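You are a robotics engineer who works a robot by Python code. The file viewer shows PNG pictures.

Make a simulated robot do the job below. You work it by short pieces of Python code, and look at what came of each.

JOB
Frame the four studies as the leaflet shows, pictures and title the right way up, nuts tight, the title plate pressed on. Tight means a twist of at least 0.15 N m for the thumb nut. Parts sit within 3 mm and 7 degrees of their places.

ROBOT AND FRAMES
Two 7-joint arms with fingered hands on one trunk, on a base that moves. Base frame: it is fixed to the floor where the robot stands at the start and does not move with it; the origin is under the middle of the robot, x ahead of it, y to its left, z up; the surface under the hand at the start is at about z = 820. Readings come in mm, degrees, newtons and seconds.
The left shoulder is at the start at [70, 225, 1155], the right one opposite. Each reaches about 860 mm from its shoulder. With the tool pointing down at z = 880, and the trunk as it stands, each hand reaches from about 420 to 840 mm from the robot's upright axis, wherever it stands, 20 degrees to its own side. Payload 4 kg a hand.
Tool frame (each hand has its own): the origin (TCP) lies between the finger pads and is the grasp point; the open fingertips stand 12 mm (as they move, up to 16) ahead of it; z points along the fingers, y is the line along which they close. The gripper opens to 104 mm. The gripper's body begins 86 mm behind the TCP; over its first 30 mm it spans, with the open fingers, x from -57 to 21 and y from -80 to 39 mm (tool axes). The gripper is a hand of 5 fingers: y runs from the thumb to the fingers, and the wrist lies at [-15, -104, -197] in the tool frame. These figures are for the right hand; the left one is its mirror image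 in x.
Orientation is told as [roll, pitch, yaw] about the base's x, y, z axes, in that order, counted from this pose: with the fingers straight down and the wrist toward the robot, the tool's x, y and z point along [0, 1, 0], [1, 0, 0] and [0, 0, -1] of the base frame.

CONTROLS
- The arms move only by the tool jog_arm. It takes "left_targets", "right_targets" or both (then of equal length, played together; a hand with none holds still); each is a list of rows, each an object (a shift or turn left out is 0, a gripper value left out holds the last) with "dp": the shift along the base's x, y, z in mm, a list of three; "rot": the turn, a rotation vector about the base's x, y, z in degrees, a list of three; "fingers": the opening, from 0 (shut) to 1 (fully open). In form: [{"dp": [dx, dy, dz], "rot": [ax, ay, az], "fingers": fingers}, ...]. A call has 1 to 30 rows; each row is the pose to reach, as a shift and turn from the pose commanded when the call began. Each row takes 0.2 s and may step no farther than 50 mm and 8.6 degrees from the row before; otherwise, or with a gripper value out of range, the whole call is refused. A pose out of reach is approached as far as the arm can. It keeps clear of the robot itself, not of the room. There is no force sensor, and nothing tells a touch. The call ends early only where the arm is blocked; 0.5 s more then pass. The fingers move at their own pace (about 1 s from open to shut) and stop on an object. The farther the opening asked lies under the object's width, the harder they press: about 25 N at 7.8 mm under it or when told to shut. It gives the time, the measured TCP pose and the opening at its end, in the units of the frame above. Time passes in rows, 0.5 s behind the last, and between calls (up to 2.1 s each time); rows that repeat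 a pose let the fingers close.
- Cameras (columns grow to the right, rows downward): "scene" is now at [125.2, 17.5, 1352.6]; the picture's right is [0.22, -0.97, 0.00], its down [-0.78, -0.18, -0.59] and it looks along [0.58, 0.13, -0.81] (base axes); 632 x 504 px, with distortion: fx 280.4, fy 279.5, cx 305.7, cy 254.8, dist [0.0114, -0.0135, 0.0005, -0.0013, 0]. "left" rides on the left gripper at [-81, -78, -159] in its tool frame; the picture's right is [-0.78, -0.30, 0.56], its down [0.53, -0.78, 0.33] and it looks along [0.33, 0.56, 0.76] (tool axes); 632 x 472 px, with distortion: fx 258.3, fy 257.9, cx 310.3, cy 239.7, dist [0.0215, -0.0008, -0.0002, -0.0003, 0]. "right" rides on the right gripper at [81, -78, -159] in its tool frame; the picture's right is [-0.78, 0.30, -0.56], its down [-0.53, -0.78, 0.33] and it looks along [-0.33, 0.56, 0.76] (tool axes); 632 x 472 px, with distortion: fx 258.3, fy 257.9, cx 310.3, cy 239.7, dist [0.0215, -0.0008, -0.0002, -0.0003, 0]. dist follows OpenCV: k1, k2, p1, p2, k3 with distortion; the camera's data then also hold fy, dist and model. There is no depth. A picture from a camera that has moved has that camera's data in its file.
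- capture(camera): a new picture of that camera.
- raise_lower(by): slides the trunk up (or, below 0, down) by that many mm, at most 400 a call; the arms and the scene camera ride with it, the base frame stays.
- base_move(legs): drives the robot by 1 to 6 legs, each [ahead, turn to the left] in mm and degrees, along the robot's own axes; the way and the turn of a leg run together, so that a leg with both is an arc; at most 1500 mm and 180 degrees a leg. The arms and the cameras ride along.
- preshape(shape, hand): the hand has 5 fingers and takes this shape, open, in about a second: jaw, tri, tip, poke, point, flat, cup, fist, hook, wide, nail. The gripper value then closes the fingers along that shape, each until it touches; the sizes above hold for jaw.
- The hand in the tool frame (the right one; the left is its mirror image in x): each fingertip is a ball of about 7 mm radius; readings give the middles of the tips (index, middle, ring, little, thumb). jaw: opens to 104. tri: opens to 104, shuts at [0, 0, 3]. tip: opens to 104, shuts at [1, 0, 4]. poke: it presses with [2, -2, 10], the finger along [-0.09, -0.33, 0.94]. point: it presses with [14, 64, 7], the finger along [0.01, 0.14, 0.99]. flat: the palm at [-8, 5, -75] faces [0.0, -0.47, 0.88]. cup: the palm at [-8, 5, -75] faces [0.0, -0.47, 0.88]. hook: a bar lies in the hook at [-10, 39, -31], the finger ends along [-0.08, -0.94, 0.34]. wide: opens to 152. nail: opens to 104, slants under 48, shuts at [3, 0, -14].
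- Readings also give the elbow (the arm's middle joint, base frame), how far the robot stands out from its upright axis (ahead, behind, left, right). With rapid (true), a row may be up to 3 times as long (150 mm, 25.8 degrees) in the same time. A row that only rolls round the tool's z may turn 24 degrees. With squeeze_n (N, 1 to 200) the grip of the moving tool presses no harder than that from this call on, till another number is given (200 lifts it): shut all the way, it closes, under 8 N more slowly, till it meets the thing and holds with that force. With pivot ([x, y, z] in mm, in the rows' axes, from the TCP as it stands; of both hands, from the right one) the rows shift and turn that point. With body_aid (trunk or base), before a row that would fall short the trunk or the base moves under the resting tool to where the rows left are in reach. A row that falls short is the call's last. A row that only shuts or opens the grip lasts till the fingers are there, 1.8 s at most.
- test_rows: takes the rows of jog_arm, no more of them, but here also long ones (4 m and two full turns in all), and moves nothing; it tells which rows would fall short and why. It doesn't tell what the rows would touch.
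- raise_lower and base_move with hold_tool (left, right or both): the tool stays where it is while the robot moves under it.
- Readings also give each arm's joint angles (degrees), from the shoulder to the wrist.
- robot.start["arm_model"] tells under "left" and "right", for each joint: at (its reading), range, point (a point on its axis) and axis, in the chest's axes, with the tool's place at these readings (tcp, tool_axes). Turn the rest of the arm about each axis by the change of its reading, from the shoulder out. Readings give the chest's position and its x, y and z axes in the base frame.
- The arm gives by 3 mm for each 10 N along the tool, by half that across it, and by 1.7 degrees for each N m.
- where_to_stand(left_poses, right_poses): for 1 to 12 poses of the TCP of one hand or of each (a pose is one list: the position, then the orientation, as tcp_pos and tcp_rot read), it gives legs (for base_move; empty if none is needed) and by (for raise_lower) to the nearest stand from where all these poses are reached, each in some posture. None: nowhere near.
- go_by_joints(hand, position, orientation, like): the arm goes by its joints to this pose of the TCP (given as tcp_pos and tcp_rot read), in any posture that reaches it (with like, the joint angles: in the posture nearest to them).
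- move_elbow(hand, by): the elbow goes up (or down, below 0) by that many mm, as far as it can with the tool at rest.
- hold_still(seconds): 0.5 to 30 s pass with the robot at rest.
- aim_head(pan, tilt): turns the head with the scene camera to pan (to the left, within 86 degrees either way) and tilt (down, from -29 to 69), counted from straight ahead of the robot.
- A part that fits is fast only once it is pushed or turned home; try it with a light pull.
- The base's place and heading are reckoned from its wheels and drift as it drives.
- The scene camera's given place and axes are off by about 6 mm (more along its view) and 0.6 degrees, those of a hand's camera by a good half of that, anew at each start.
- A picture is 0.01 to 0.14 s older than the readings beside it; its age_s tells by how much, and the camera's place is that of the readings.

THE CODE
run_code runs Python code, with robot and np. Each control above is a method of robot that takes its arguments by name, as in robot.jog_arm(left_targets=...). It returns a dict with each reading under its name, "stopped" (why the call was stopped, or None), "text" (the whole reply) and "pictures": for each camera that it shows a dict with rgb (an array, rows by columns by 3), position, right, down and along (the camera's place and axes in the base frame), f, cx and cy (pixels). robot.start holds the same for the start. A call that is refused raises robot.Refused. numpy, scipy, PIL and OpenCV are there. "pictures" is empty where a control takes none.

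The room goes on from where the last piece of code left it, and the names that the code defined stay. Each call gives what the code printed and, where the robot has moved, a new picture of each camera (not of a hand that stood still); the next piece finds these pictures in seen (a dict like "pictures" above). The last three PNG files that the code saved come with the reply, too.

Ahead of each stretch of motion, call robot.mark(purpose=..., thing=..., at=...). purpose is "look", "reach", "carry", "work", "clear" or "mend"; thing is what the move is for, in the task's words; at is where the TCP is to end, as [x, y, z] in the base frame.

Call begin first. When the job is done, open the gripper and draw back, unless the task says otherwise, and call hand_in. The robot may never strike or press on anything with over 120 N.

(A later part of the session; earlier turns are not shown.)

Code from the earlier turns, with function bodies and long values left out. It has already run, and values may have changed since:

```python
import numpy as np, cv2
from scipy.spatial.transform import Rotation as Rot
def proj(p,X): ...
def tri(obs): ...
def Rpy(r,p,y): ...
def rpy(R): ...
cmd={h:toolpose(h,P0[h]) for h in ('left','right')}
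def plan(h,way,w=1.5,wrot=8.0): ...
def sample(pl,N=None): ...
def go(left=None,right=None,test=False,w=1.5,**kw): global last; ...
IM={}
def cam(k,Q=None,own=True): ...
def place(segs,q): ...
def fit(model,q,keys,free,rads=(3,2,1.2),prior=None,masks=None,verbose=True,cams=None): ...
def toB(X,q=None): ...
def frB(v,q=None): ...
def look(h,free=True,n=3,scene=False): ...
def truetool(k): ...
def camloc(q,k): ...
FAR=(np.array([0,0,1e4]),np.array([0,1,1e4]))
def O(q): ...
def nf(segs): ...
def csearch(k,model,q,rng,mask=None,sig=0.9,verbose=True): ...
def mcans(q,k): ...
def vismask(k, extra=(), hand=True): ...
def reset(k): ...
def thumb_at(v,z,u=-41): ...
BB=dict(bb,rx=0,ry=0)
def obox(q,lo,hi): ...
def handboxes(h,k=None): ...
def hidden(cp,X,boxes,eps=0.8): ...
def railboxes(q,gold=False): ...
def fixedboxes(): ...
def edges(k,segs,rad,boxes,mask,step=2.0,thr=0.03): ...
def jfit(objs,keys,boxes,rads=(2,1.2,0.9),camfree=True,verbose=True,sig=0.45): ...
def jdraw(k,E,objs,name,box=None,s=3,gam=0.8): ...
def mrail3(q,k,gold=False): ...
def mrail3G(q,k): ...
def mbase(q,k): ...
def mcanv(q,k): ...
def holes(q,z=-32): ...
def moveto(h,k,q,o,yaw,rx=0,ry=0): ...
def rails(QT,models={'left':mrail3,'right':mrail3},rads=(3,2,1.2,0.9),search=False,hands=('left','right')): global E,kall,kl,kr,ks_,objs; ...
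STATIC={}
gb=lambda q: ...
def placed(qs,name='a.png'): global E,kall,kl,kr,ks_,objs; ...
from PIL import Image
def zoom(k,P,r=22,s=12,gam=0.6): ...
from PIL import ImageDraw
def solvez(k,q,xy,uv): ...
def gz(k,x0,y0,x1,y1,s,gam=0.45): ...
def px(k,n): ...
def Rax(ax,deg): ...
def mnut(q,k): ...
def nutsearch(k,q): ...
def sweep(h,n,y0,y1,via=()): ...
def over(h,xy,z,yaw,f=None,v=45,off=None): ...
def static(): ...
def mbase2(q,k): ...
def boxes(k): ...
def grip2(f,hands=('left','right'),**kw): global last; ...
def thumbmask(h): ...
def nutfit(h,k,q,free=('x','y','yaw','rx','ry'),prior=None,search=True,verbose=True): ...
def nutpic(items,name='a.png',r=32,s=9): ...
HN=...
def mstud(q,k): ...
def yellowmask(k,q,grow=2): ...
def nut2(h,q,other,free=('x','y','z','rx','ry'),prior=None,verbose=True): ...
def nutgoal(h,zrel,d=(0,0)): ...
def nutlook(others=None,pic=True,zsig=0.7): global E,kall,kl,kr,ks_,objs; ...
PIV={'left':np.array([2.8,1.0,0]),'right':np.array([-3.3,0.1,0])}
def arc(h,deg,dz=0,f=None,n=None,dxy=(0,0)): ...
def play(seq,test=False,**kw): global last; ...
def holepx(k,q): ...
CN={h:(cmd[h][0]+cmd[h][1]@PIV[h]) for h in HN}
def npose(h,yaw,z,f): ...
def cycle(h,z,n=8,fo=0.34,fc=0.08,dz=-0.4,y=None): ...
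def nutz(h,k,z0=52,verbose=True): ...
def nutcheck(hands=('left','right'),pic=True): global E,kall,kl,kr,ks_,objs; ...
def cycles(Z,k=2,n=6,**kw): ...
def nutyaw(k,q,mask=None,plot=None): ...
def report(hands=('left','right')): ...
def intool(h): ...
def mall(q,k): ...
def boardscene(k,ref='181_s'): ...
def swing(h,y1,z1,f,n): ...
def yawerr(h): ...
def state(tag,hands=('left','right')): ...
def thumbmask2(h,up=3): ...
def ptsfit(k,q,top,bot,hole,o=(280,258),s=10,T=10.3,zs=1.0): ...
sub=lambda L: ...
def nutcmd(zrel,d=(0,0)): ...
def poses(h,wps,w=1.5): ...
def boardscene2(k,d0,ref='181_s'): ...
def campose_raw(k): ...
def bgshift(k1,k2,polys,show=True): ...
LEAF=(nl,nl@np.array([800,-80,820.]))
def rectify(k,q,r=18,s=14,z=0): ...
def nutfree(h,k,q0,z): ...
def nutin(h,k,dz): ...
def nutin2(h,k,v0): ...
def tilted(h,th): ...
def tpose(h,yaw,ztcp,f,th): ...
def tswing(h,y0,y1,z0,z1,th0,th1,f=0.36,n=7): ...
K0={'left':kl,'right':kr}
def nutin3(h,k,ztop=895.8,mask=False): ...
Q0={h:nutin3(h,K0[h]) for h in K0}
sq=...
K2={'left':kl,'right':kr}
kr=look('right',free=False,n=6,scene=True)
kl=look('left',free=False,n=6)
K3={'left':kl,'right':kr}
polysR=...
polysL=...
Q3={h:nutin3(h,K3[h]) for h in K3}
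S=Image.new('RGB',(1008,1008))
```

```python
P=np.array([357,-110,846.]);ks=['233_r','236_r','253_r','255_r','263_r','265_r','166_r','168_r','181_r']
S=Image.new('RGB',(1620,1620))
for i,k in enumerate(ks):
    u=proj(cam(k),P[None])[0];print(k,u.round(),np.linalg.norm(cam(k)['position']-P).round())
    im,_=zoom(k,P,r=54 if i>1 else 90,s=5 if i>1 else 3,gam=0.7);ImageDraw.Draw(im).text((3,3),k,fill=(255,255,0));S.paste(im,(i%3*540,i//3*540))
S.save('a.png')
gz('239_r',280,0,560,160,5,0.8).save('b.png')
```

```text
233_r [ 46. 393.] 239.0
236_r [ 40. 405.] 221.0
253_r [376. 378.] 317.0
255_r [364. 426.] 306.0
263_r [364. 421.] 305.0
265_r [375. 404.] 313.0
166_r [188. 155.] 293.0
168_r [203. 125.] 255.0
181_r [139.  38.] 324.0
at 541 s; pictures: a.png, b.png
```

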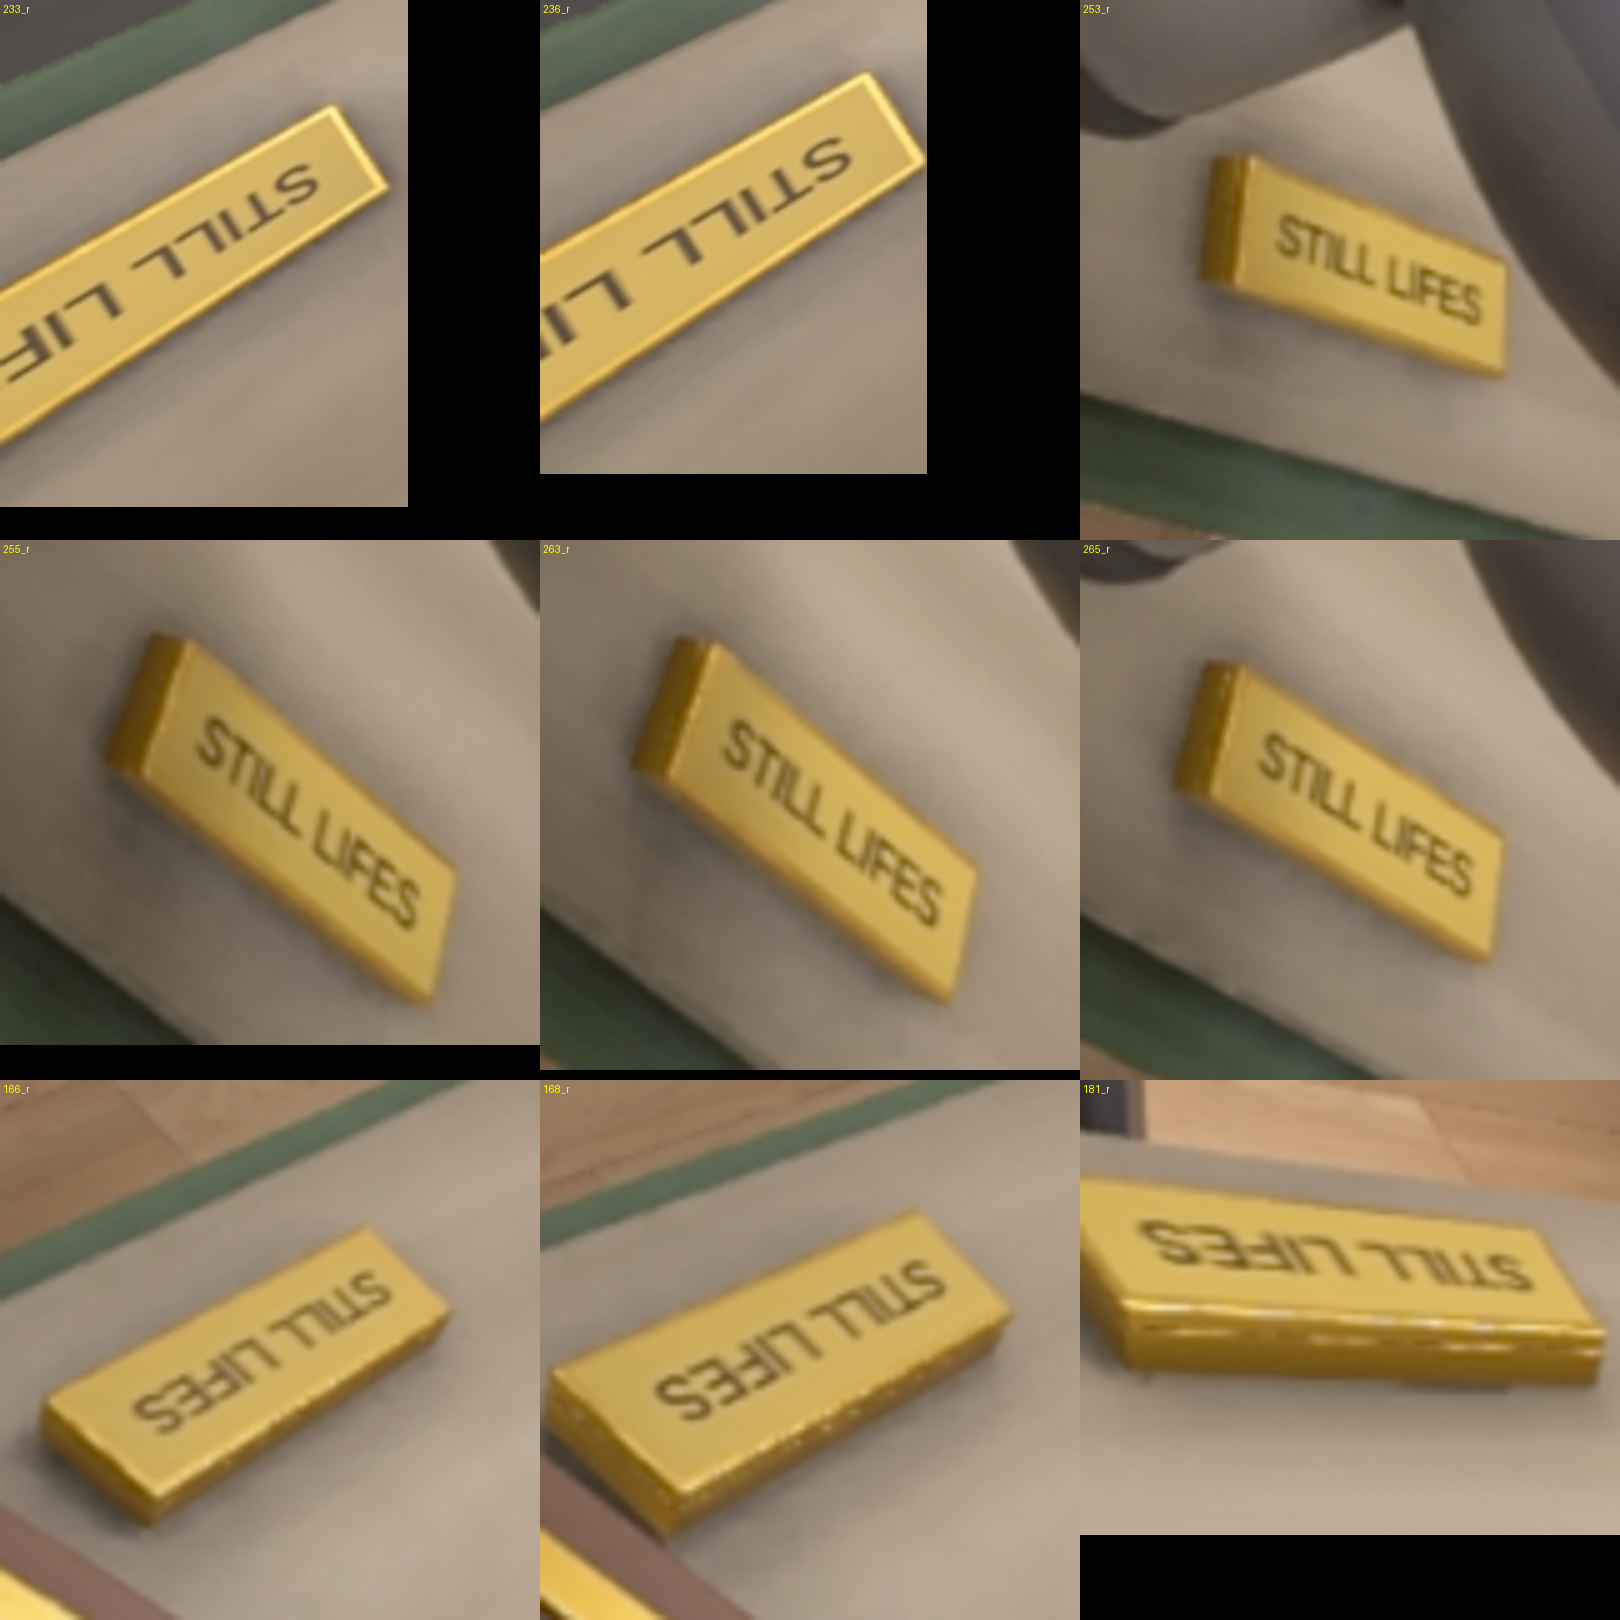

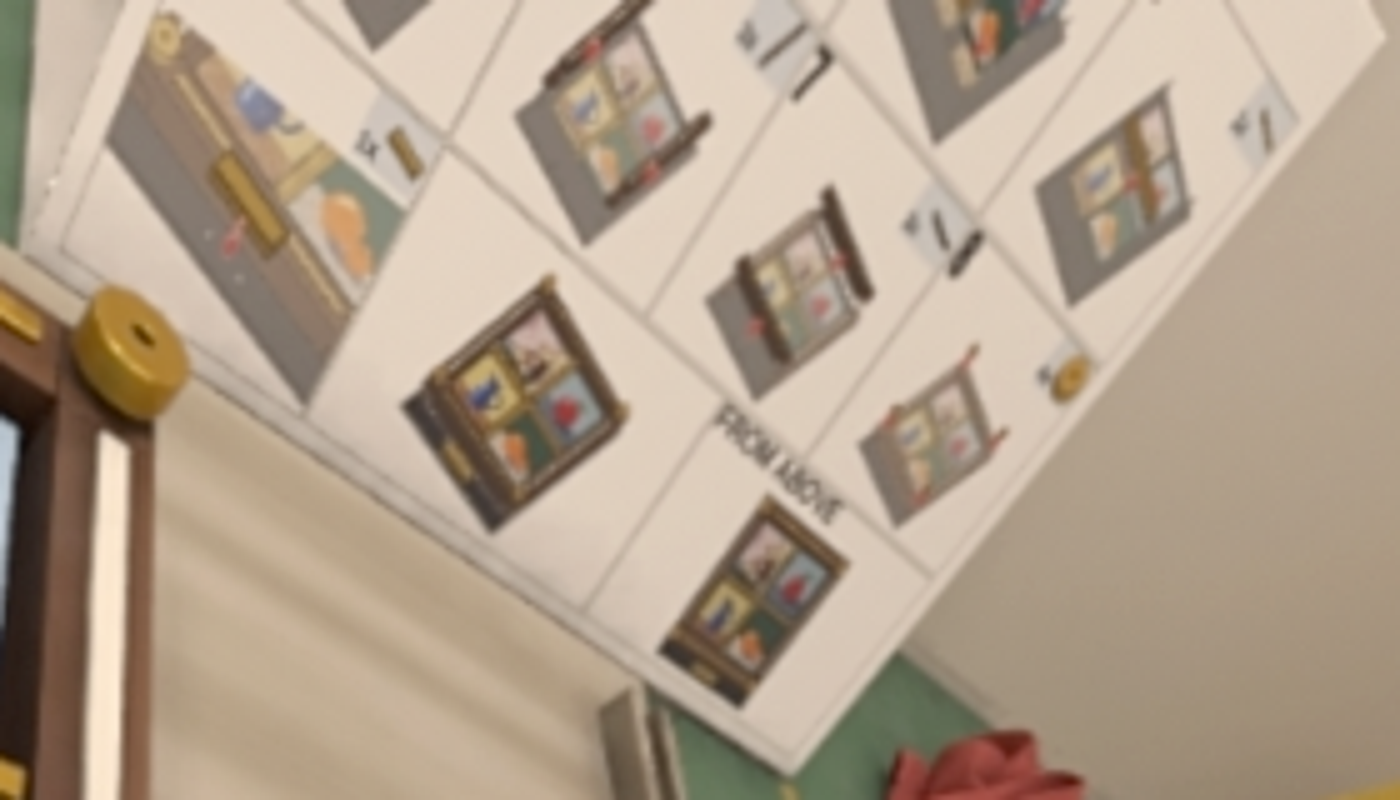

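```python
def unz(k,P,r,s,pt):
    u=proj(cam(k),np.array([P]))[0];x0,y0=max(int(u[0])-r,0),max(int(u[1])-r,0);return np.array([x0,y0])+np.array(pt)/s-0.5
P=np.array([357,-110,846.])
# corners: FL(S top), NL(S bottom), NR, FR
C={'253_r':[(1252-1080,154),(1236-1080,287),(1504-1080,373),(1508-1080,262)],
   '255_r':[(192,640-540),(140,778-540),(430,1002-540),(459,872-540)],
   '166_r':[(454,1312-1080),(368,1224-1080),(44,1402-1080),(156,1502-1080)],
   '168_r':[(1015-540,1313-1080),(917-540,1209-1080),(551-540,1373-1080),(682-540,1497-1080)]}
PC=[]
for j in range(4):
    ob=[(cam(k),unz(k,P,54,5,C[k][j])) for k in C]
    r_=tri(ob);print(r_);PC.append(r_[0] if isinstance(r_,tuple) else r_)
PC=np.array(PC)
def mplate(q,k):
    c=camloc(q,k);L,Wd,T=q['L']/2,q['Wd']/2,q['T'];V=np.array([[Wd,L,0],[-Wd,L,0],[-Wd,-L,0],[Wd,-L,0]]);s=[];vis=[]
    for i in range(4):
        a,b=V[i],V[(i+1)%4];m=(a+b)/2;n=m/np.linalg.norm(m);v=(c-m)@n>0.12*np.linalg.norm(c-m);vis.append(v)
        s.append((a,b) if not v else (a-[0,0,0.3],b-[0,0,0.3]));s.append((a-[0,0,T],b-[0,0,T]) if v else FAR)
    for i in range(4): s.append((V[i],V[i]-[0,0,T]) if vis[i]!=vis[i-1] else FAR)
    return s
c=PC.mean(0);d=(PC[0]-PC[3]+PC[1]-PC[2])/2
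qp=dict(x=c[0],y=c[1],z=c[2],yaw=np.degrees(np.arctan2(d[1],d[0]))-90,rx=0,ry=0,L=np.linalg.norm(d),Wd=np.linalg.norm((PC[0]-PC[1]+PC[3]-PC[2])/2),T=10.5);print(qp)
ks=['253_r','255_r','166_r','168_r','181_r']
qp=fit(mplate,qp,ks,('x','y','z','yaw','L','Wd','T'),rads=(2,1.2,1))
def pdraw(items,name='a.png',r=60,s=5,model=None,cols=3):
    n=len(items);S=Image.new('RGB',(2*r*s*min(n,cols),2*r*s*((n+cols-1)//cols)))
    for i,(k,q) in enumerate(items):
        im,(x0,y0)=zoom(k,O(q),r=r,s=s,gam=0.7);d=ImageDraw.Draw(im)
        for a,b in nf(place((model or mplate)(q,k),q)):
            u=(proj(cam(k),np.linspace(a,b,6))-[x0,y0]+0.5)*s;d.line([tuple(x) for x in u],fill=(0,255,255))
        d.text((3,3),k,fill=(255,255,0));S.paste(im,(2*r*s*(i%cols),2*r*s*(i//cols)))
    S.save(name)
pdraw([(k,qp) for k in ks+['280_s']],r=56)
```

```text
(array([375.80381907, -76.38844565, 851.2471783 ]), [0.97, 0.22, 0.47, 1.31])
(array([352.45822198, -72.11308289, 851.18607463]), [0.6, 0.35, 0.52, 0.97])
(array([ 340.19235835, -150.26358587,  851.34738002]), [1.39, 1.1, 1.03, 2.64])
(array([ 362.09832678, -154.23840614,  851.31133607]), [0.65, 0.06, 0.81, 1.66])
{'x': np.float64(357.63818154517696), 'y': np.float64(-113.25088013623918), 'z': np.float64(851.2729922532669), 'yaw': np.float64(-9.452058244115648), 'rx': 0, 'ry': 0, 'L': np.float64(79.07386857511426), 'Wd': np.float64(22.99875176152363), 'T': 10.5}
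{'x': (357.54, 0.03), 'y': (-112.79, 0.05), 'z': (850.87, 0.05), 'yaw': (-10.0, 0.07), 'L': (78.01, 0.11), 'Wd': (22.71, 0.06), 'T': (11.84, 0.12)} {'253_r': (73, 0.27), '255_r': (119, 0.33), '166_r': (136, 0.25), '168_r': (54, 0.24), '181_r': (84, 0.28)}
at 541 s; pictures: a.png
```

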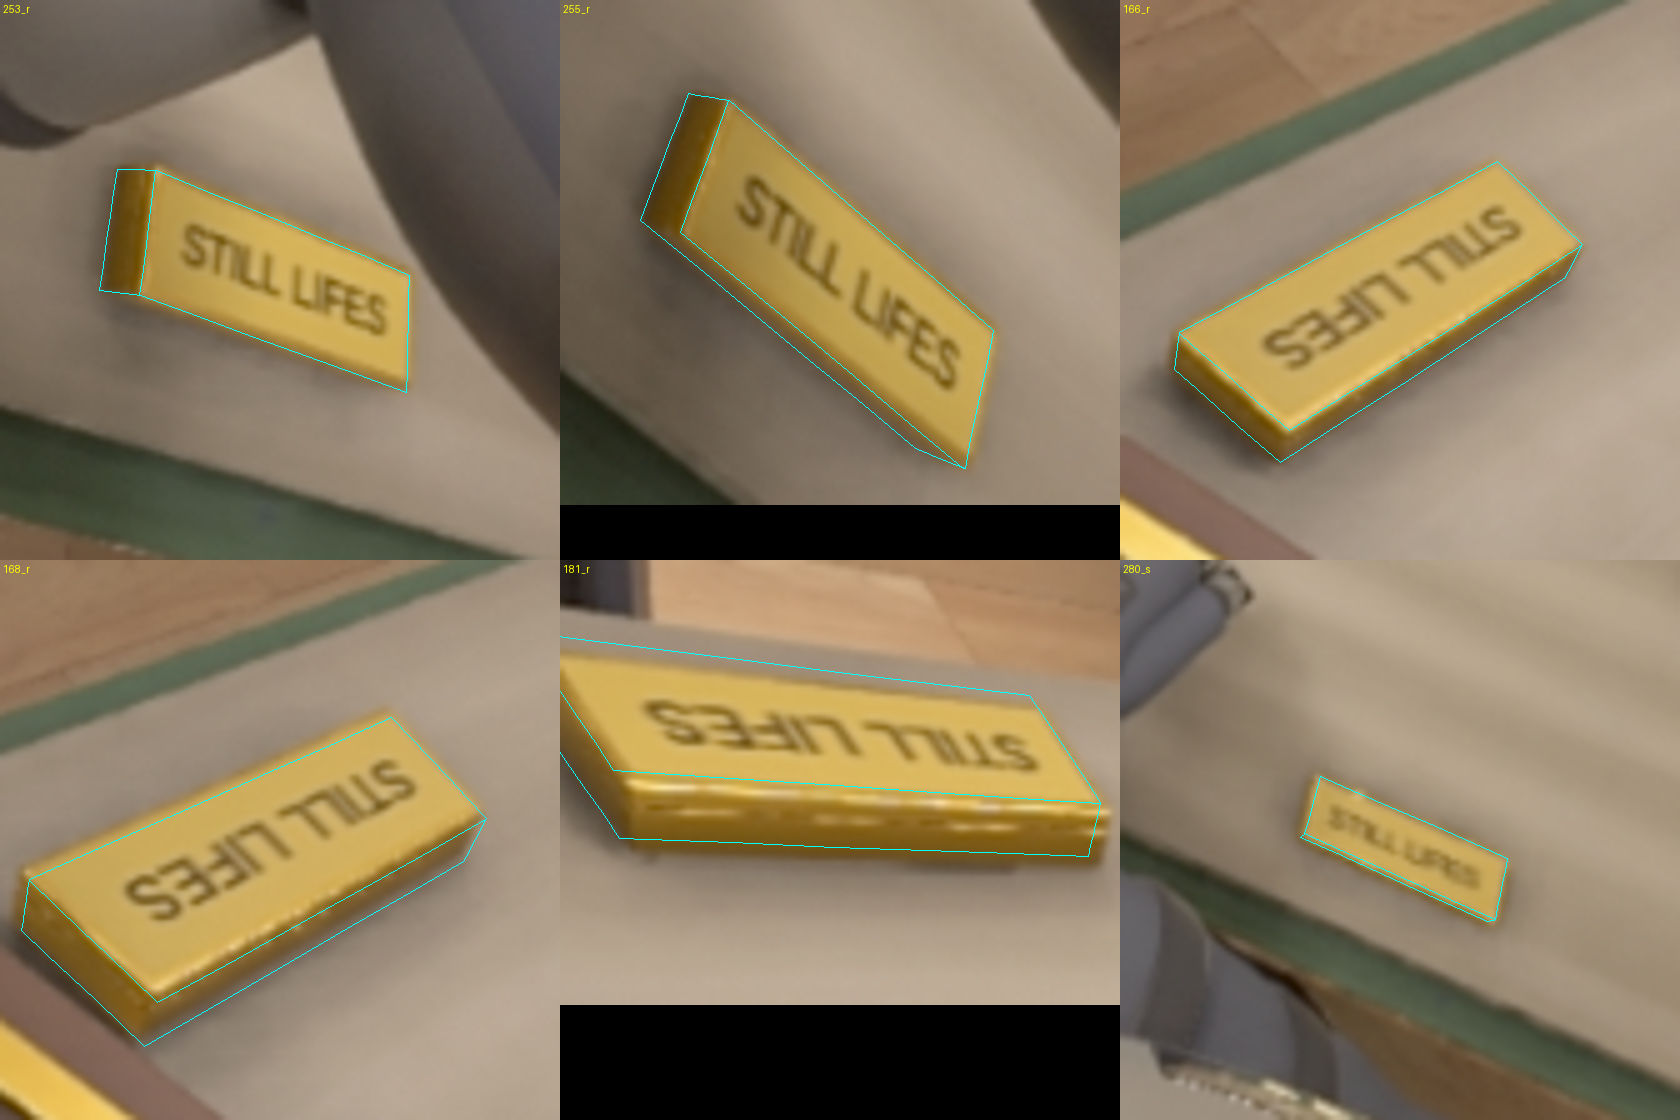

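```python
ks=['239_r','243_r','253_r','255_r','257_r','232_l','186_l','179_r']
S=Image.new('RGB',(1600,1600))
for i,k in enumerate(ks):
    for j,b in enumerate((22,-22)):
        Pp=frB([-167,b,5],BB);im,(x0,y0)=zoom(k,Pp,r=12,s=16,gam=0.6);d=ImageDraw.Draw(im)
        for z,c in ((1.1,(255,0,0)),(8,(0,255,0))):
            Q=np.array([frB([-167+2.5*x,b+2.5*y,z],BB) for x,y in ((1,1),(1,-1),(-1,-1),(-1,1),(1,1))]);u=(proj(cam(k),Q)-[x0,y0]+0.5)*16;d.line([tuple(x) for x in u],fill=c)
        d.text((3,3),k+str((x0,y0)),fill=(255,255,0));n=2*i+j;S.paste(im,(n%4*400,n//4*400))
S.save('a.png')
```

```text
at 541 s; pictures: a.png
```

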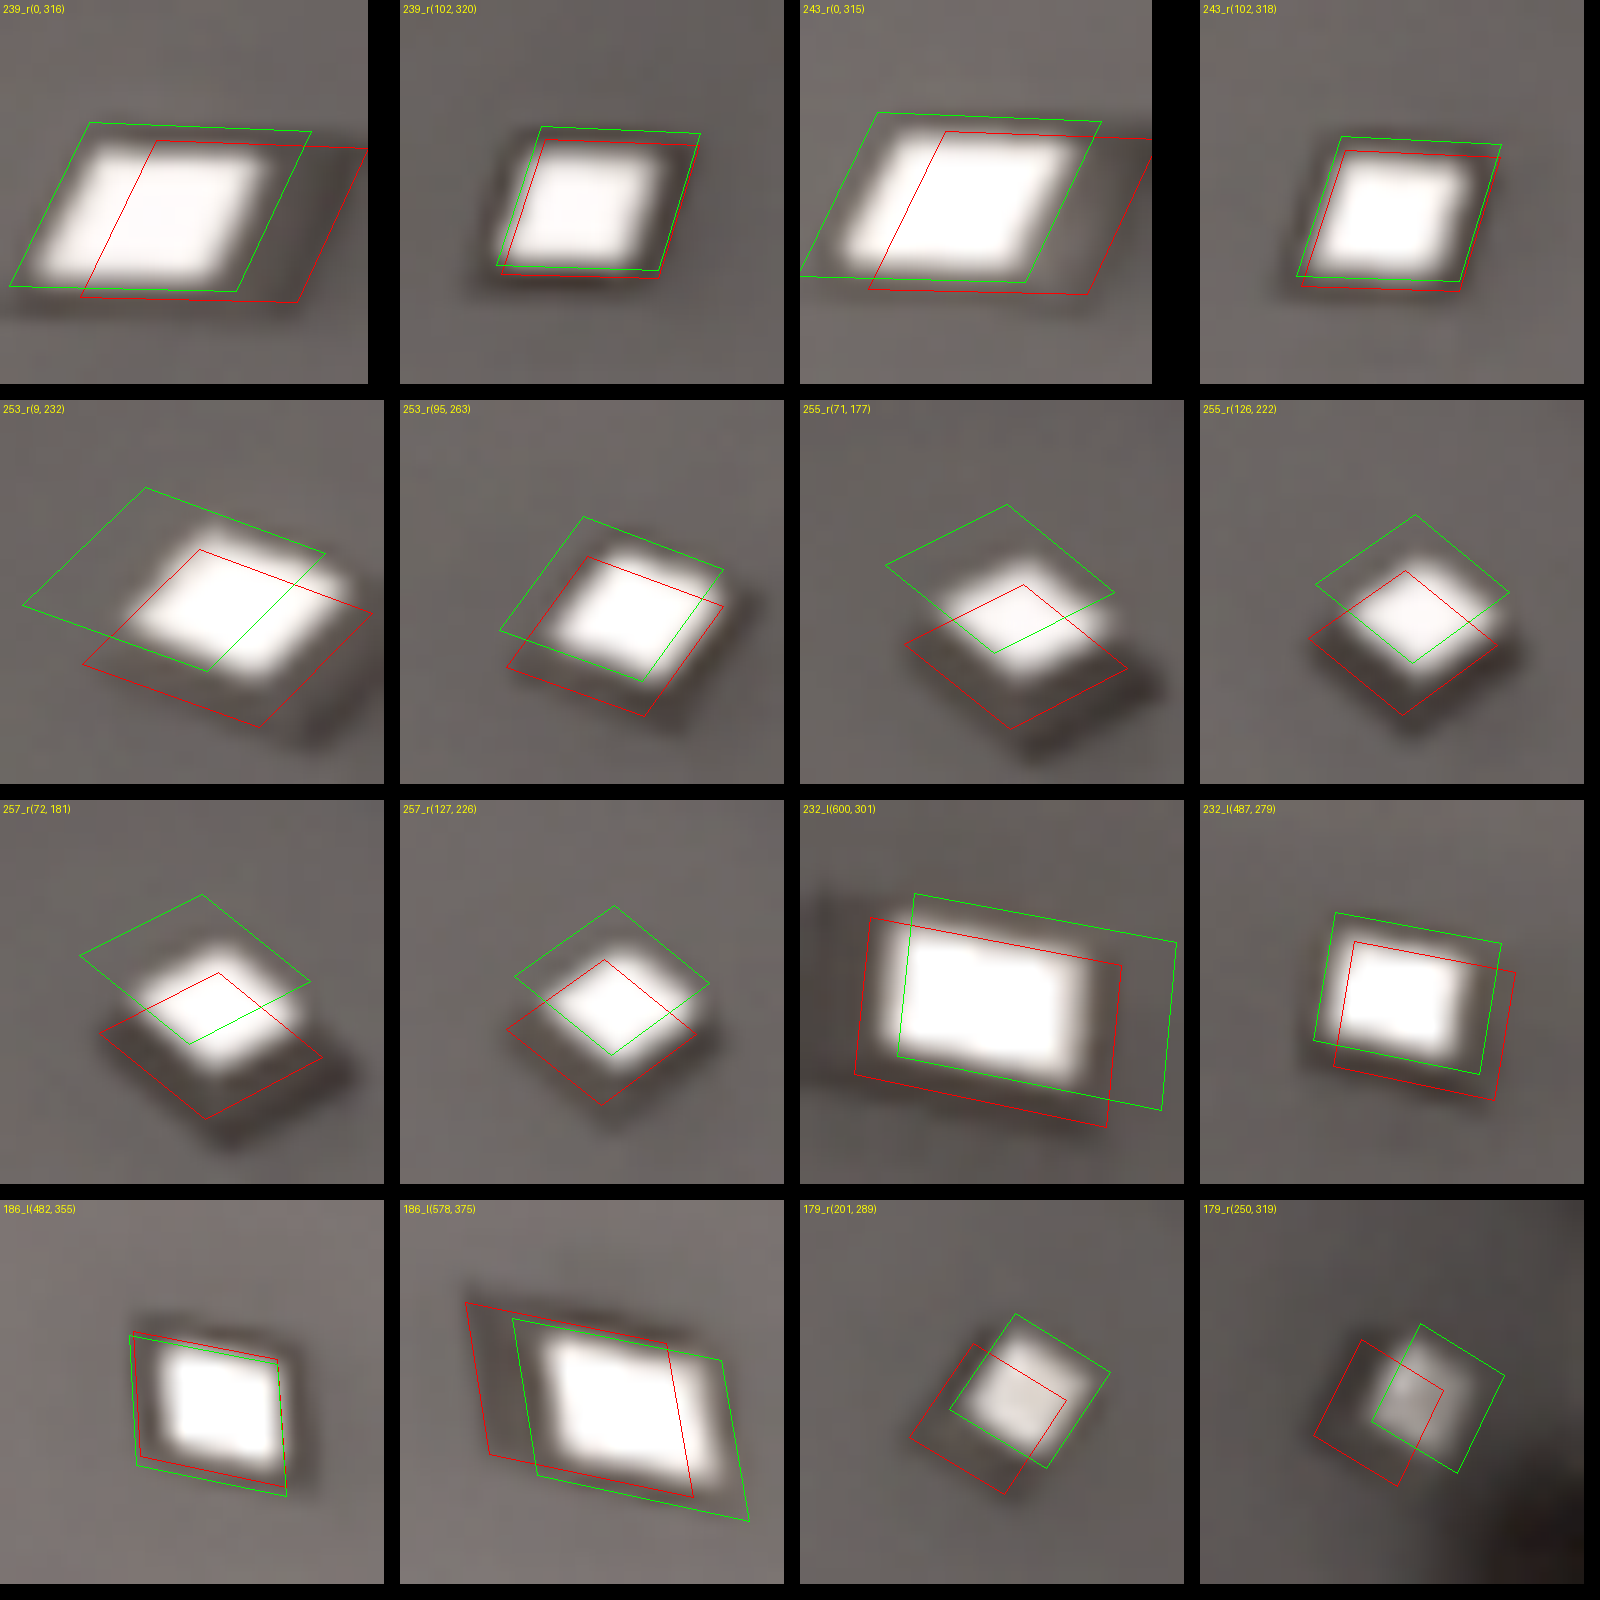

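```python
def pintop(k,P,r=9):
    u=proj(cam(k),np.array([P]))[0];x0,y0=int(u[0])-r,int(u[1])-r
    if x0<0 or y0<0 or x0+2*r>632 or y0+2*r>472: return None
    a=IM[k]['rgb'][y0:y0+2*r,x0:x0+2*r].astype(float).mean(2);lo=np.median(a[[0,-1]]);hi=a.max()
    if hi-lo<60: return None
    w=np.clip((a-lo)/(hi-lo)-0.25,0,0.5);yy,xx=np.mgrid[:2*r,:2*r]
    return np.array([x0+(w*xx).sum()/w.sum(),y0+(w*yy).sum()/w.sum()])
for b in (22,-22):
    ob=[(cam(k),pintop(k,frB([-167,b,6],BB))) for k in ['243_r','253_r','255_r','257_r','232_l','186_l','179_r','188_l','192_l','175_r']];ob=[o for o in ob if o[1] is not None]
    P_,e=tri(ob);print(toB(P_,BB).round(2),e)
def Rpl(yaw,phi,roll=0): return Rpy(0,0,yaw)@Rot.from_euler('y',-phi,degrees=True).as_matrix()@Rot.from_euler('x',roll,degrees=True).as_matrix()
print((Rpl(80,15)@np.array([-30,0,0])).round(1),(Rpl(80,15)@np.array([0,-104,-197])).round(1))
tp=frB([-167.3,0,14],BB);print(tp)
for phi in (15,25):
    go(right=[(cmd['right'][0]+[0,0,35],cmd['right'][1],0.36,30),(np.array([357,-113,905.]),Rpl(80,phi),0.36,45),(np.array([357,-113,853.]),Rpl(80,phi),0.36,45),(np.array([357,-113,905.]),Rpl(80,phi),0.36,45),(tp+[0,0,50],Rpl(80,phi),0.36,45),(tp,Rpl(80,phi),0.36,45)],test=True)
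```

```text
[-166.64   21.73    4.98] [2.74, 1.09, 0.29, 0.24, 1.45, 0.47, 0.35, 0.44, 1.44, 0.23]
[-166.74  -22.27    4.84] [1.56, 0.75, 0.2, 0.23, 0.98, 1.0, 0.49, 1.25, 1.62, 0.31]
[28.5 -5.   7.8] [-68.3 -93.6 190.3]
[404.81637358 163.70755031 861.3       ]
27 rows: right hand would fall short: row 2, 3, 4, 5, 6, 7, 8, 9, 10, 11, 12, 13, 14, 15, 16, 17, 18, 19, 20, 21, 22, 23, 24, 25, 26, 27 (row 2: the arm would meet the robot's body; short by 14.0 mm and 1.0 degrees; another posture of the arm reaches the last pose; with body_aid the robot looks for a place from which the rows are in reach)
right fingertips at the last pose, as now bent (base frame): [[405.0, 190.0, 856.0], [421.0, 187.0, 860.0], [436.0, 185.0, 869.0], [446.0, 185.0, 884.0], [401.0, 137.0, 859.0]]
27 rows: right hand would fall short: row 2, 3, 4, 5, 6, 7, 8, 9, 10, 11, 12, 13, 14, 15, 16, 17, 18, 19, 20, 21, 22, 23, 24, 25, 26 (row 2: the arm would meet the robot's body; short by 14.0 mm and 1.0 degrees; another posture of the arm reaches the last pose; with body_aid the robot looks for a place from which the rows are in reach)
right fingertips at the last pose, as now bent (base frame): [[406.0, 190.0, 855.0], [421.0, 187.0, 863.0], [434.0, 185.0, 873.0], [442.0, 186.0, 890.0], [401.0, 137.0, 859.0]]
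at 541 s; pictures: scene
```

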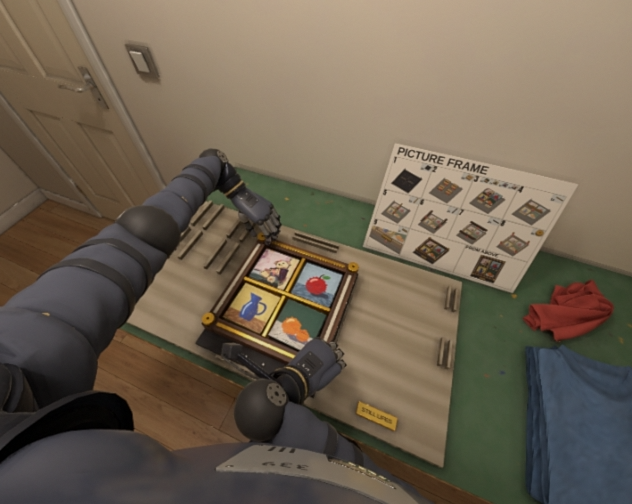

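```python
for phi in (0,12,20):
    print(phi)
    go(right=[(cmd['right'][0]+[0,0,22],Rpy(0,0,-18),0.36,20),(np.array([420,10,945.]),Rpy(0,0,25),0.36,45),(np.array([380,-70,935.]),Rpl(70,phi/2),0.36,45),(np.array([357,-113,905.]),Rpl(80,phi),0.36,45),(np.array([357,-113,853.]),Rpl(80,phi),0.36,45),(np.array([357,-113,905.]),Rpl(80,phi),0.36,45),(np.array([400,30,925.]),Rpl(80,phi),0.36,45),(tp+[0,0,50],Rpl(80,phi),0.36,45),(tp,Rpl(80,phi),0.36,45)],test=True)
ps=[list(np.r_[p,rpy(Rpl(80,20))].round(1)) for p in ([357,-113,853],tp,tp+[0,0,60],[357,-113,915])]
print(robot.where_to_stand(right_poses=[[float(x) for x in p] for p in ps])['text'][:600])
```

```text
0
26 rows: right hand would fall short: row 3, 4, 5, 6, 7, 8, 9, 10, 11, 12, 13, 14, 15, 16, 17, 18, 19, 20, 21, 22, 23, 24, 25, 26 (row 3: the arm would meet the robot's body; short by 5.0 mm and 5.0 degrees; another posture of the arm reaches the last pose; with body_aid the robot looks for a place from which the rows are in reach)
right fingertips at the last pose, as now bent (base frame): [[403.0, 191.0, 858.0], [420.0, 188.0, 858.0], [437.0, 185.0, 862.0], [451.0, 184.0, 874.0], [400.0, 137.0, 858.0]]
12
26 rows: right hand would fall short: row 3, 4, 5, 6, 7, 8, 9, 10, 11, 12, 13, 14, 15, 16, 17, 18, 19, 20, 21, 22, 23, 24, 25, 26 (row 3: the arm would meet the robot's body; short by 5.0 mm and 5.0 degrees; another posture of the arm reaches the last pose; with body_aid the robot looks for a place from which the rows are in reach)
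right fingertips at the last pose, as now bent (base frame): [[404.0, 190.0, 856.0], [421.0, 187.0, 860.0], [436.0, 185.0, 867.0], [448.0, 185.0, 882.0], [401.0, 137.0, 859.0]]
20
26 rows: right hand would fall short: row 3, 4, 5, 6, 7, 8, 9, 10, 11, 12, 13, 14, 15, 16, 17, 18, 19, 20, 21, 22, 23, 24, 25, 26 (row 3: the arm would meet the robot's body; short by 5.0 mm and 5.0 degrees; another posture of the arm reaches the last pose; with body_aid the robot looks for a place from which the rows are in reach)
right fingertips at the last pose, as now bent (base frame): [[405.0, 190.0, 856.0], [421.0, 187.0, 862.0], [435.0, 185.0, 871.0], [444.0, 185.0, 887.0], [401.0, 137.0, 859.0]]
legs: []
by: 100.0
at 541 s; pictures: scene
```

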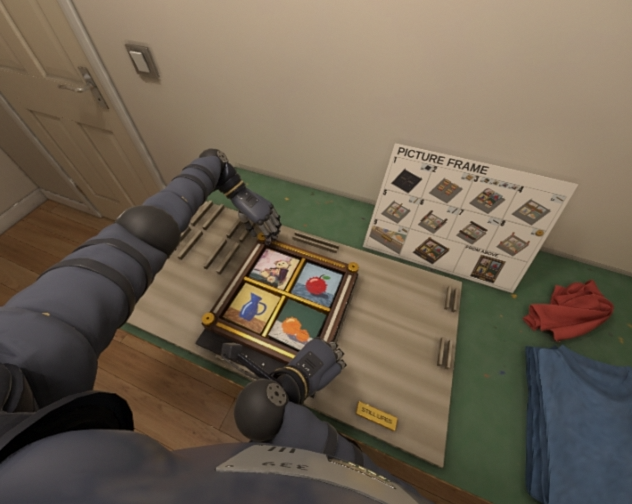

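```python
pr0=cmd['right'][0]
wr=[(pr0+[0,0,20],Rpy(0,0,-30),0.36,12),(pr0+[45,-25,42],Rpy(0,0,-12),0.36,40)]
ok=go(right=wr,test=True)
# left: nut offset measured (0.13,-2.02) from pivot
CN['left']=CN['left']+[0.1,-1.6,0];PIV['left']=np.array([1.6,1.0,3.0])
sl=[tpose('left',y,z,0.36,-7) for y,z in ((-107,895.2),(-101,895.4),(-96,895.2),(-94,894.6),(-94,894.4))]
A_=sample(plan('right',wr,1.5),6);PR=[(a[:3],Rot.from_rotvec(a[3:6],degrees=True).as_matrix()@cmd['right'][1],0.36) for a in A_]
print([p[0].round(0) for p in PR]);print(play({'left':sl,'right':PR},test=True))
```

```text
6 rows: every row is in reach
[array([415.,  32., 898.]), array([416.,  32., 907.]), array([423.,  28., 917.]), array([439.,  19., 926.]), array([455.,  10., 933.]), array([460.,   7., 936.])]
every row is in reach
True
at 541 s; pictures: scene
```

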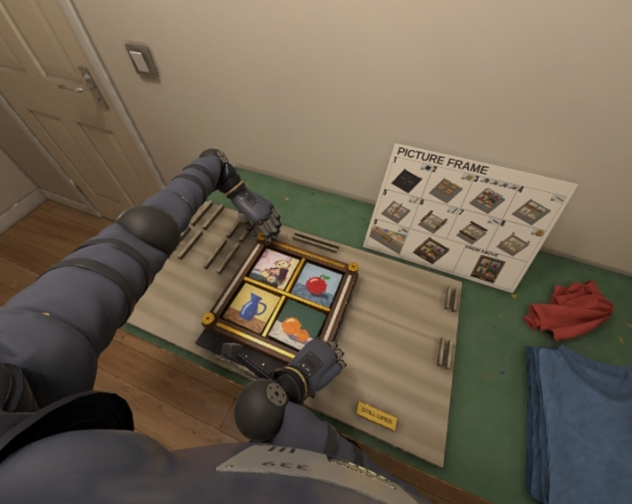

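```python
robot.mark(purpose='work',thing='tighten the far-left thumb nut; right hand lifts off its nut',at=sl[-1][0].round(1).tolist())
play({'left':sl,'right':PR})
k0=look('left',free=False,n=6);q0=nutin3('left',k0)
grip2(0.0,hands=('left',),squeeze_n=24)
k1=look('left',free=False,n=6)
play({'left':[tpose('left',y,894.4,0.0,-7) for y in (-97,-101,-105,-108)]})
k2=look('left',free=False,n=6)
bgshift(k1,k2,polysL) if False else None
S=Image.new('RGB',(1280,640));S.paste(gz(k1,270,250,350,330,8,0.7),(0,0));S.paste(gz(k2,270,250,350,330,8,0.7),(640,0));S.save('a.png')
```

```text
left cmd [720.4 241.6 894.4] [ -0.   -6.9 -94. ] read [721.8, 243.2, 893.1] [-0.1, -6.9, -94.0] grip 40.1 t 542.6
right cmd [460.5   7.  936.2] [  0.   0. -12.] read [461.4, 7.7, 936.2] [0.1, 0.0, -12.0] grip 37.7 t 542.6
282_l tool [721.47 244.   893.21] [ -0.12  -6.92 -93.89] cmd-meas [-1.08 -2.42  1.19] [ 0.02 -0.08 -0.09] tips [[-5.4, 25.9, 3.7], [10.3, 25.8, 3.6], [27.6, 27.0, 0.1], [42.6, 27.9, -11.9], [-0.3, -28.2, 1.6]] w 40.1
left 282_l off pivot (base) [ 1.12 -1.7 ] yaw {0: (11.9, np.float64(0.15), 52), 1: (29.5, np.float64(0.21), 18), 2: (8.0, np.float64(0.19), 32), None: (9.5, np.float64(0.09), 102)}
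left grip 19.6 [[-5.9, 16.2, 4.7], [11.2, 18.3, 3.6], [27.8, 12.1, 0.7], [43.1, 14.4, -11.7], [0.0, -16.2, 2.8]] [721.4, 243.3, 893.2] None t 544.8
283_l tool [721.1  244.07 893.38] [ -0.14  -6.87 -93.95] cmd-meas [-0.71 -2.48  1.02] [-0.04 -0.1  -0.03] tips [[-5.9, 16.2, 4.7], [11.2, 18.3, 3.6], [27.8, 12.1, 0.7], [43.1, 14.4, -11.7], [0.0, -16.2, 2.8]] w 19.6
left cmd [720.8 241.9 894.4] [  -0.    -6.9 -108. ] read [722.3, 243.5, 892.8] [0.0, -7.0, -107.7] grip 17.4 t 545.9
284_l tool [722.28 245.3  892.5 ] [  -0.13   -6.93 -107.63] cmd-meas [-1.5  -3.39  1.9 ] [ 0.   -0.1  -0.36] tips [[-4.9, 15.9, 3.8], [10.9, 15.7, 4.4], [27.8, 12.1, 0.7], [43.1, 14.4, -11.7], [-4.3, -15.3, 1.7]] w 17.4
at 546 s; pictures: scene, right, left, a.png
```

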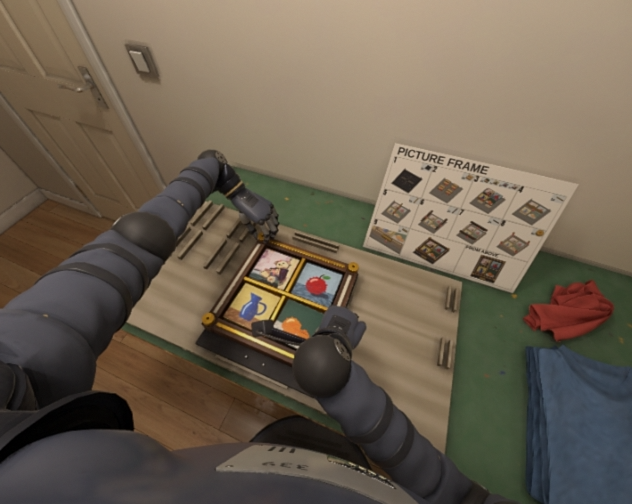

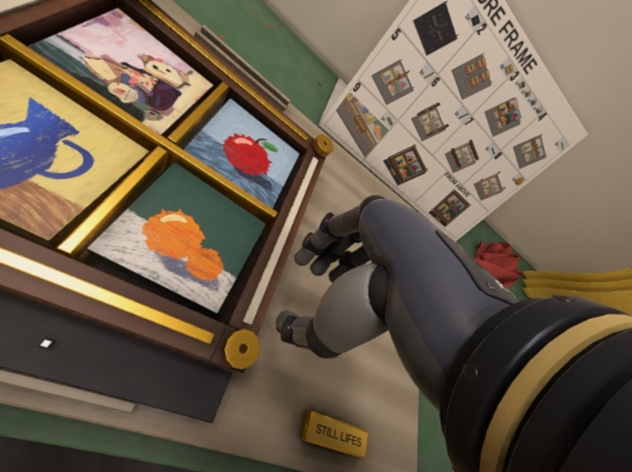

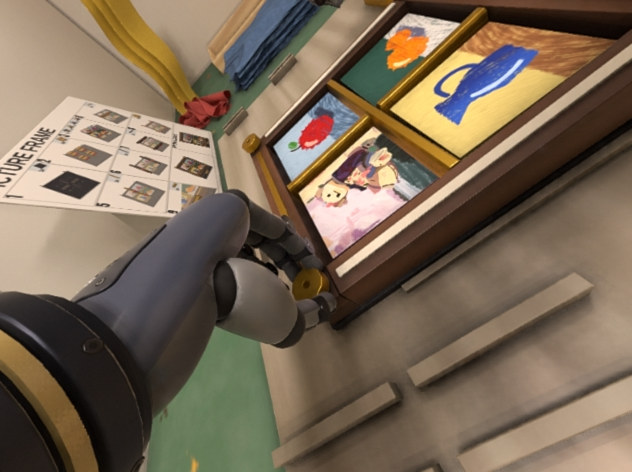

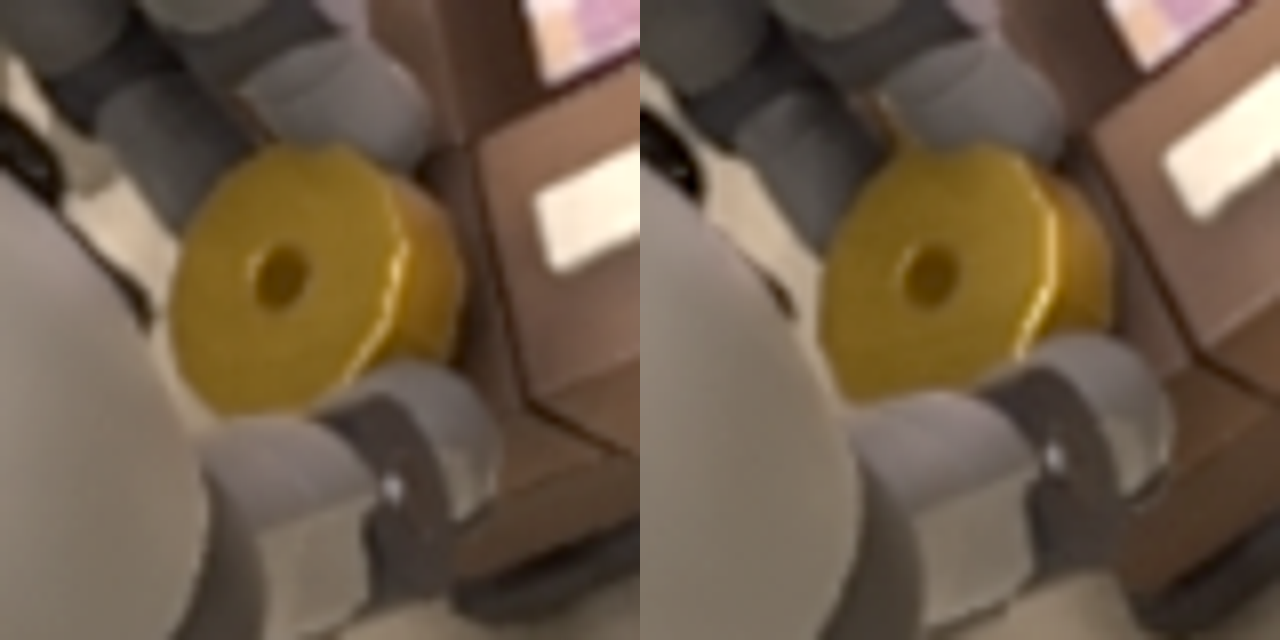

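```python
grip2(0.36,hands=('left',))
k3=look('left',free=False,n=6)
polysL=[([(2,150),(68,100),(208,138),(214,190),(175,212),(2,200)],LEAF),([(205,60),(265,5),(320,5),(235,95),(220,130),(180,130)],840),([(400,295),(590,265),(630,280),(630,470),(275,470),(285,420)],842),([(160,400),(230,400),(230,470),(160,470)],820)]
bgshift(k2,k3,polysL);q3=nutin3('left',k3)
S=Image.new('RGB',(1008,504));S.paste(rectify(k0,q0),(0,0));S.paste(rectify(k3,q3),(504,0));S.save('a.png')
```

```text
left grip 37.5 [[-6.3, 25.7, 4.0], [11.2, 25.8, 3.9], [27.4, 27.2, 1.0], [43.2, 28.6, -13.1], [0.5, -27.0, 3.3]] [721.5, 243.1, 894.3] None t 547.9
285_l tool [721.3  244.52 893.27] [  -0.1    -6.88 -107.84] cmd-meas [-0.52 -2.62  1.13] [-0.03 -0.05 -0.15] tips [[-6.3, 25.7, 4.0], [11.2, 25.8, 3.9], [27.4, 27.2, 1.0], [43.2, 28.6, -13.1], [0.5, -27.0, 3.3]] w 37.5
284_l -> 285_l n 191 dt [-0.77 -0.63  0.77] drot [ 0.082 -0.028 -0.513] sd [0.034 0.027 0.093 0.01  0.016 0.006] mad 0.132
left 285_l off pivot (base) [ 0.89 -0.45] yaw {0: (8.7, np.float64(0.08), 54), 1: (2.0, np.float64(0.07), 28), 2: (9.3, np.float64(0.2), 26), None: (7.7, np.float64(0.08), 108)}
at 548 s; pictures: scene, left, a.png
```

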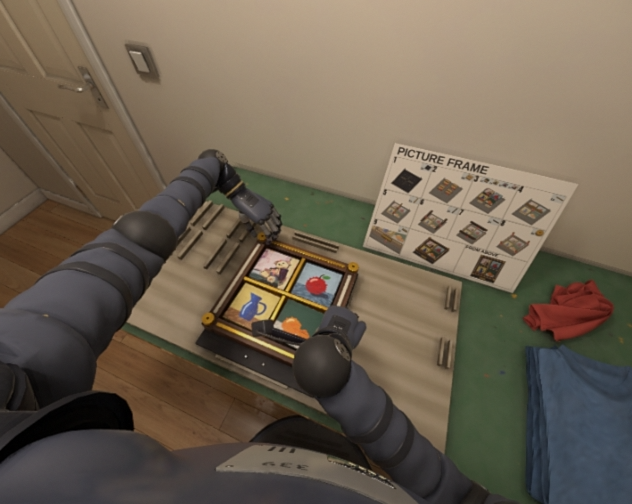

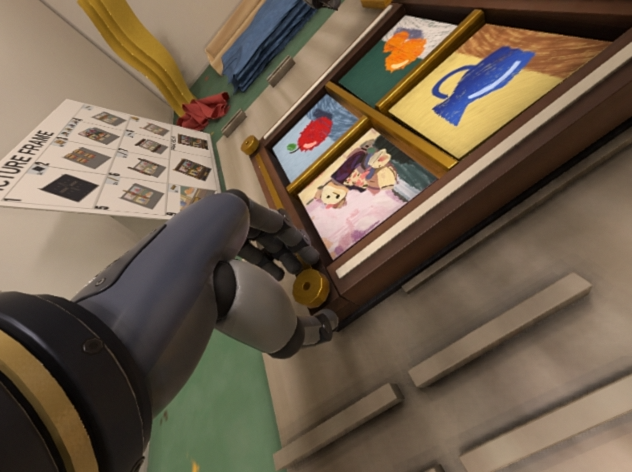

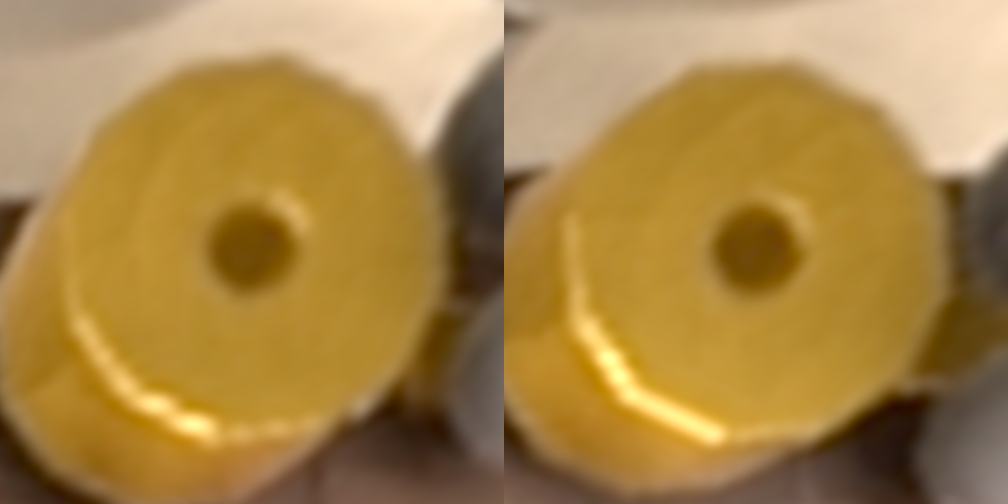

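```python
S=Image.new('RGB',(1600,1600))
for i,k in enumerate(['278_r','280_r','219_r','221_r']):
    S.paste(gz(k,270,245,334,309,12,0.6),(i%2*800,i//2*800))
S.save('a.png')
print(STATIC.keys());
for n in ('WR','GF','GN'):
    o=STATIC[n];print(n,[np.round([toB(a,BB),toB(b,BB)],1).tolist() for a,b in nf(place(o['model'](o['q'],'278_r'),o['q'])) if toB(a,BB)[2]>34.5][:4])
```

```text
dict_keys(['WL', 'WR', 'GF', 'GN'])
WR [[[-112.1, -137.5, 36.0], [-84.1, -137.5, 36.0]], [[-84.1, -137.5, 36.0], [-56.0, -137.4, 36.0]], [[-56.0, -137.4, 36.0], [-28.0, -137.4, 36.0]], [[-28.0, -137.4, 36.0], [0.0, -137.3, 36.0]]]
GF [[[129.0, 112.1, 36.0], [129.0, 84.1, 36.0]], [[129.0, 84.1, 36.0], [129.0, 56.1, 36.0]], [[129.0, 56.1, 36.0], [129.0, 28.0, 36.0]], [[129.0, 28.0, 36.0], [129.0, 0.0, 36.0]]]
GN [[[-137.0, 111.1, 35.8], [-137.1, 83.0, 35.8]], [[-137.1, 83.0, 35.8], [-137.1, 55.0, 35.8]], [[-137.1, 55.0, 35.8], [-137.1, 27.0, 35.8]], [[-137.1, 27.0, 35.8], [-137.2, -1.0, 35.8]]]
at 548 s; pictures: a.png
```

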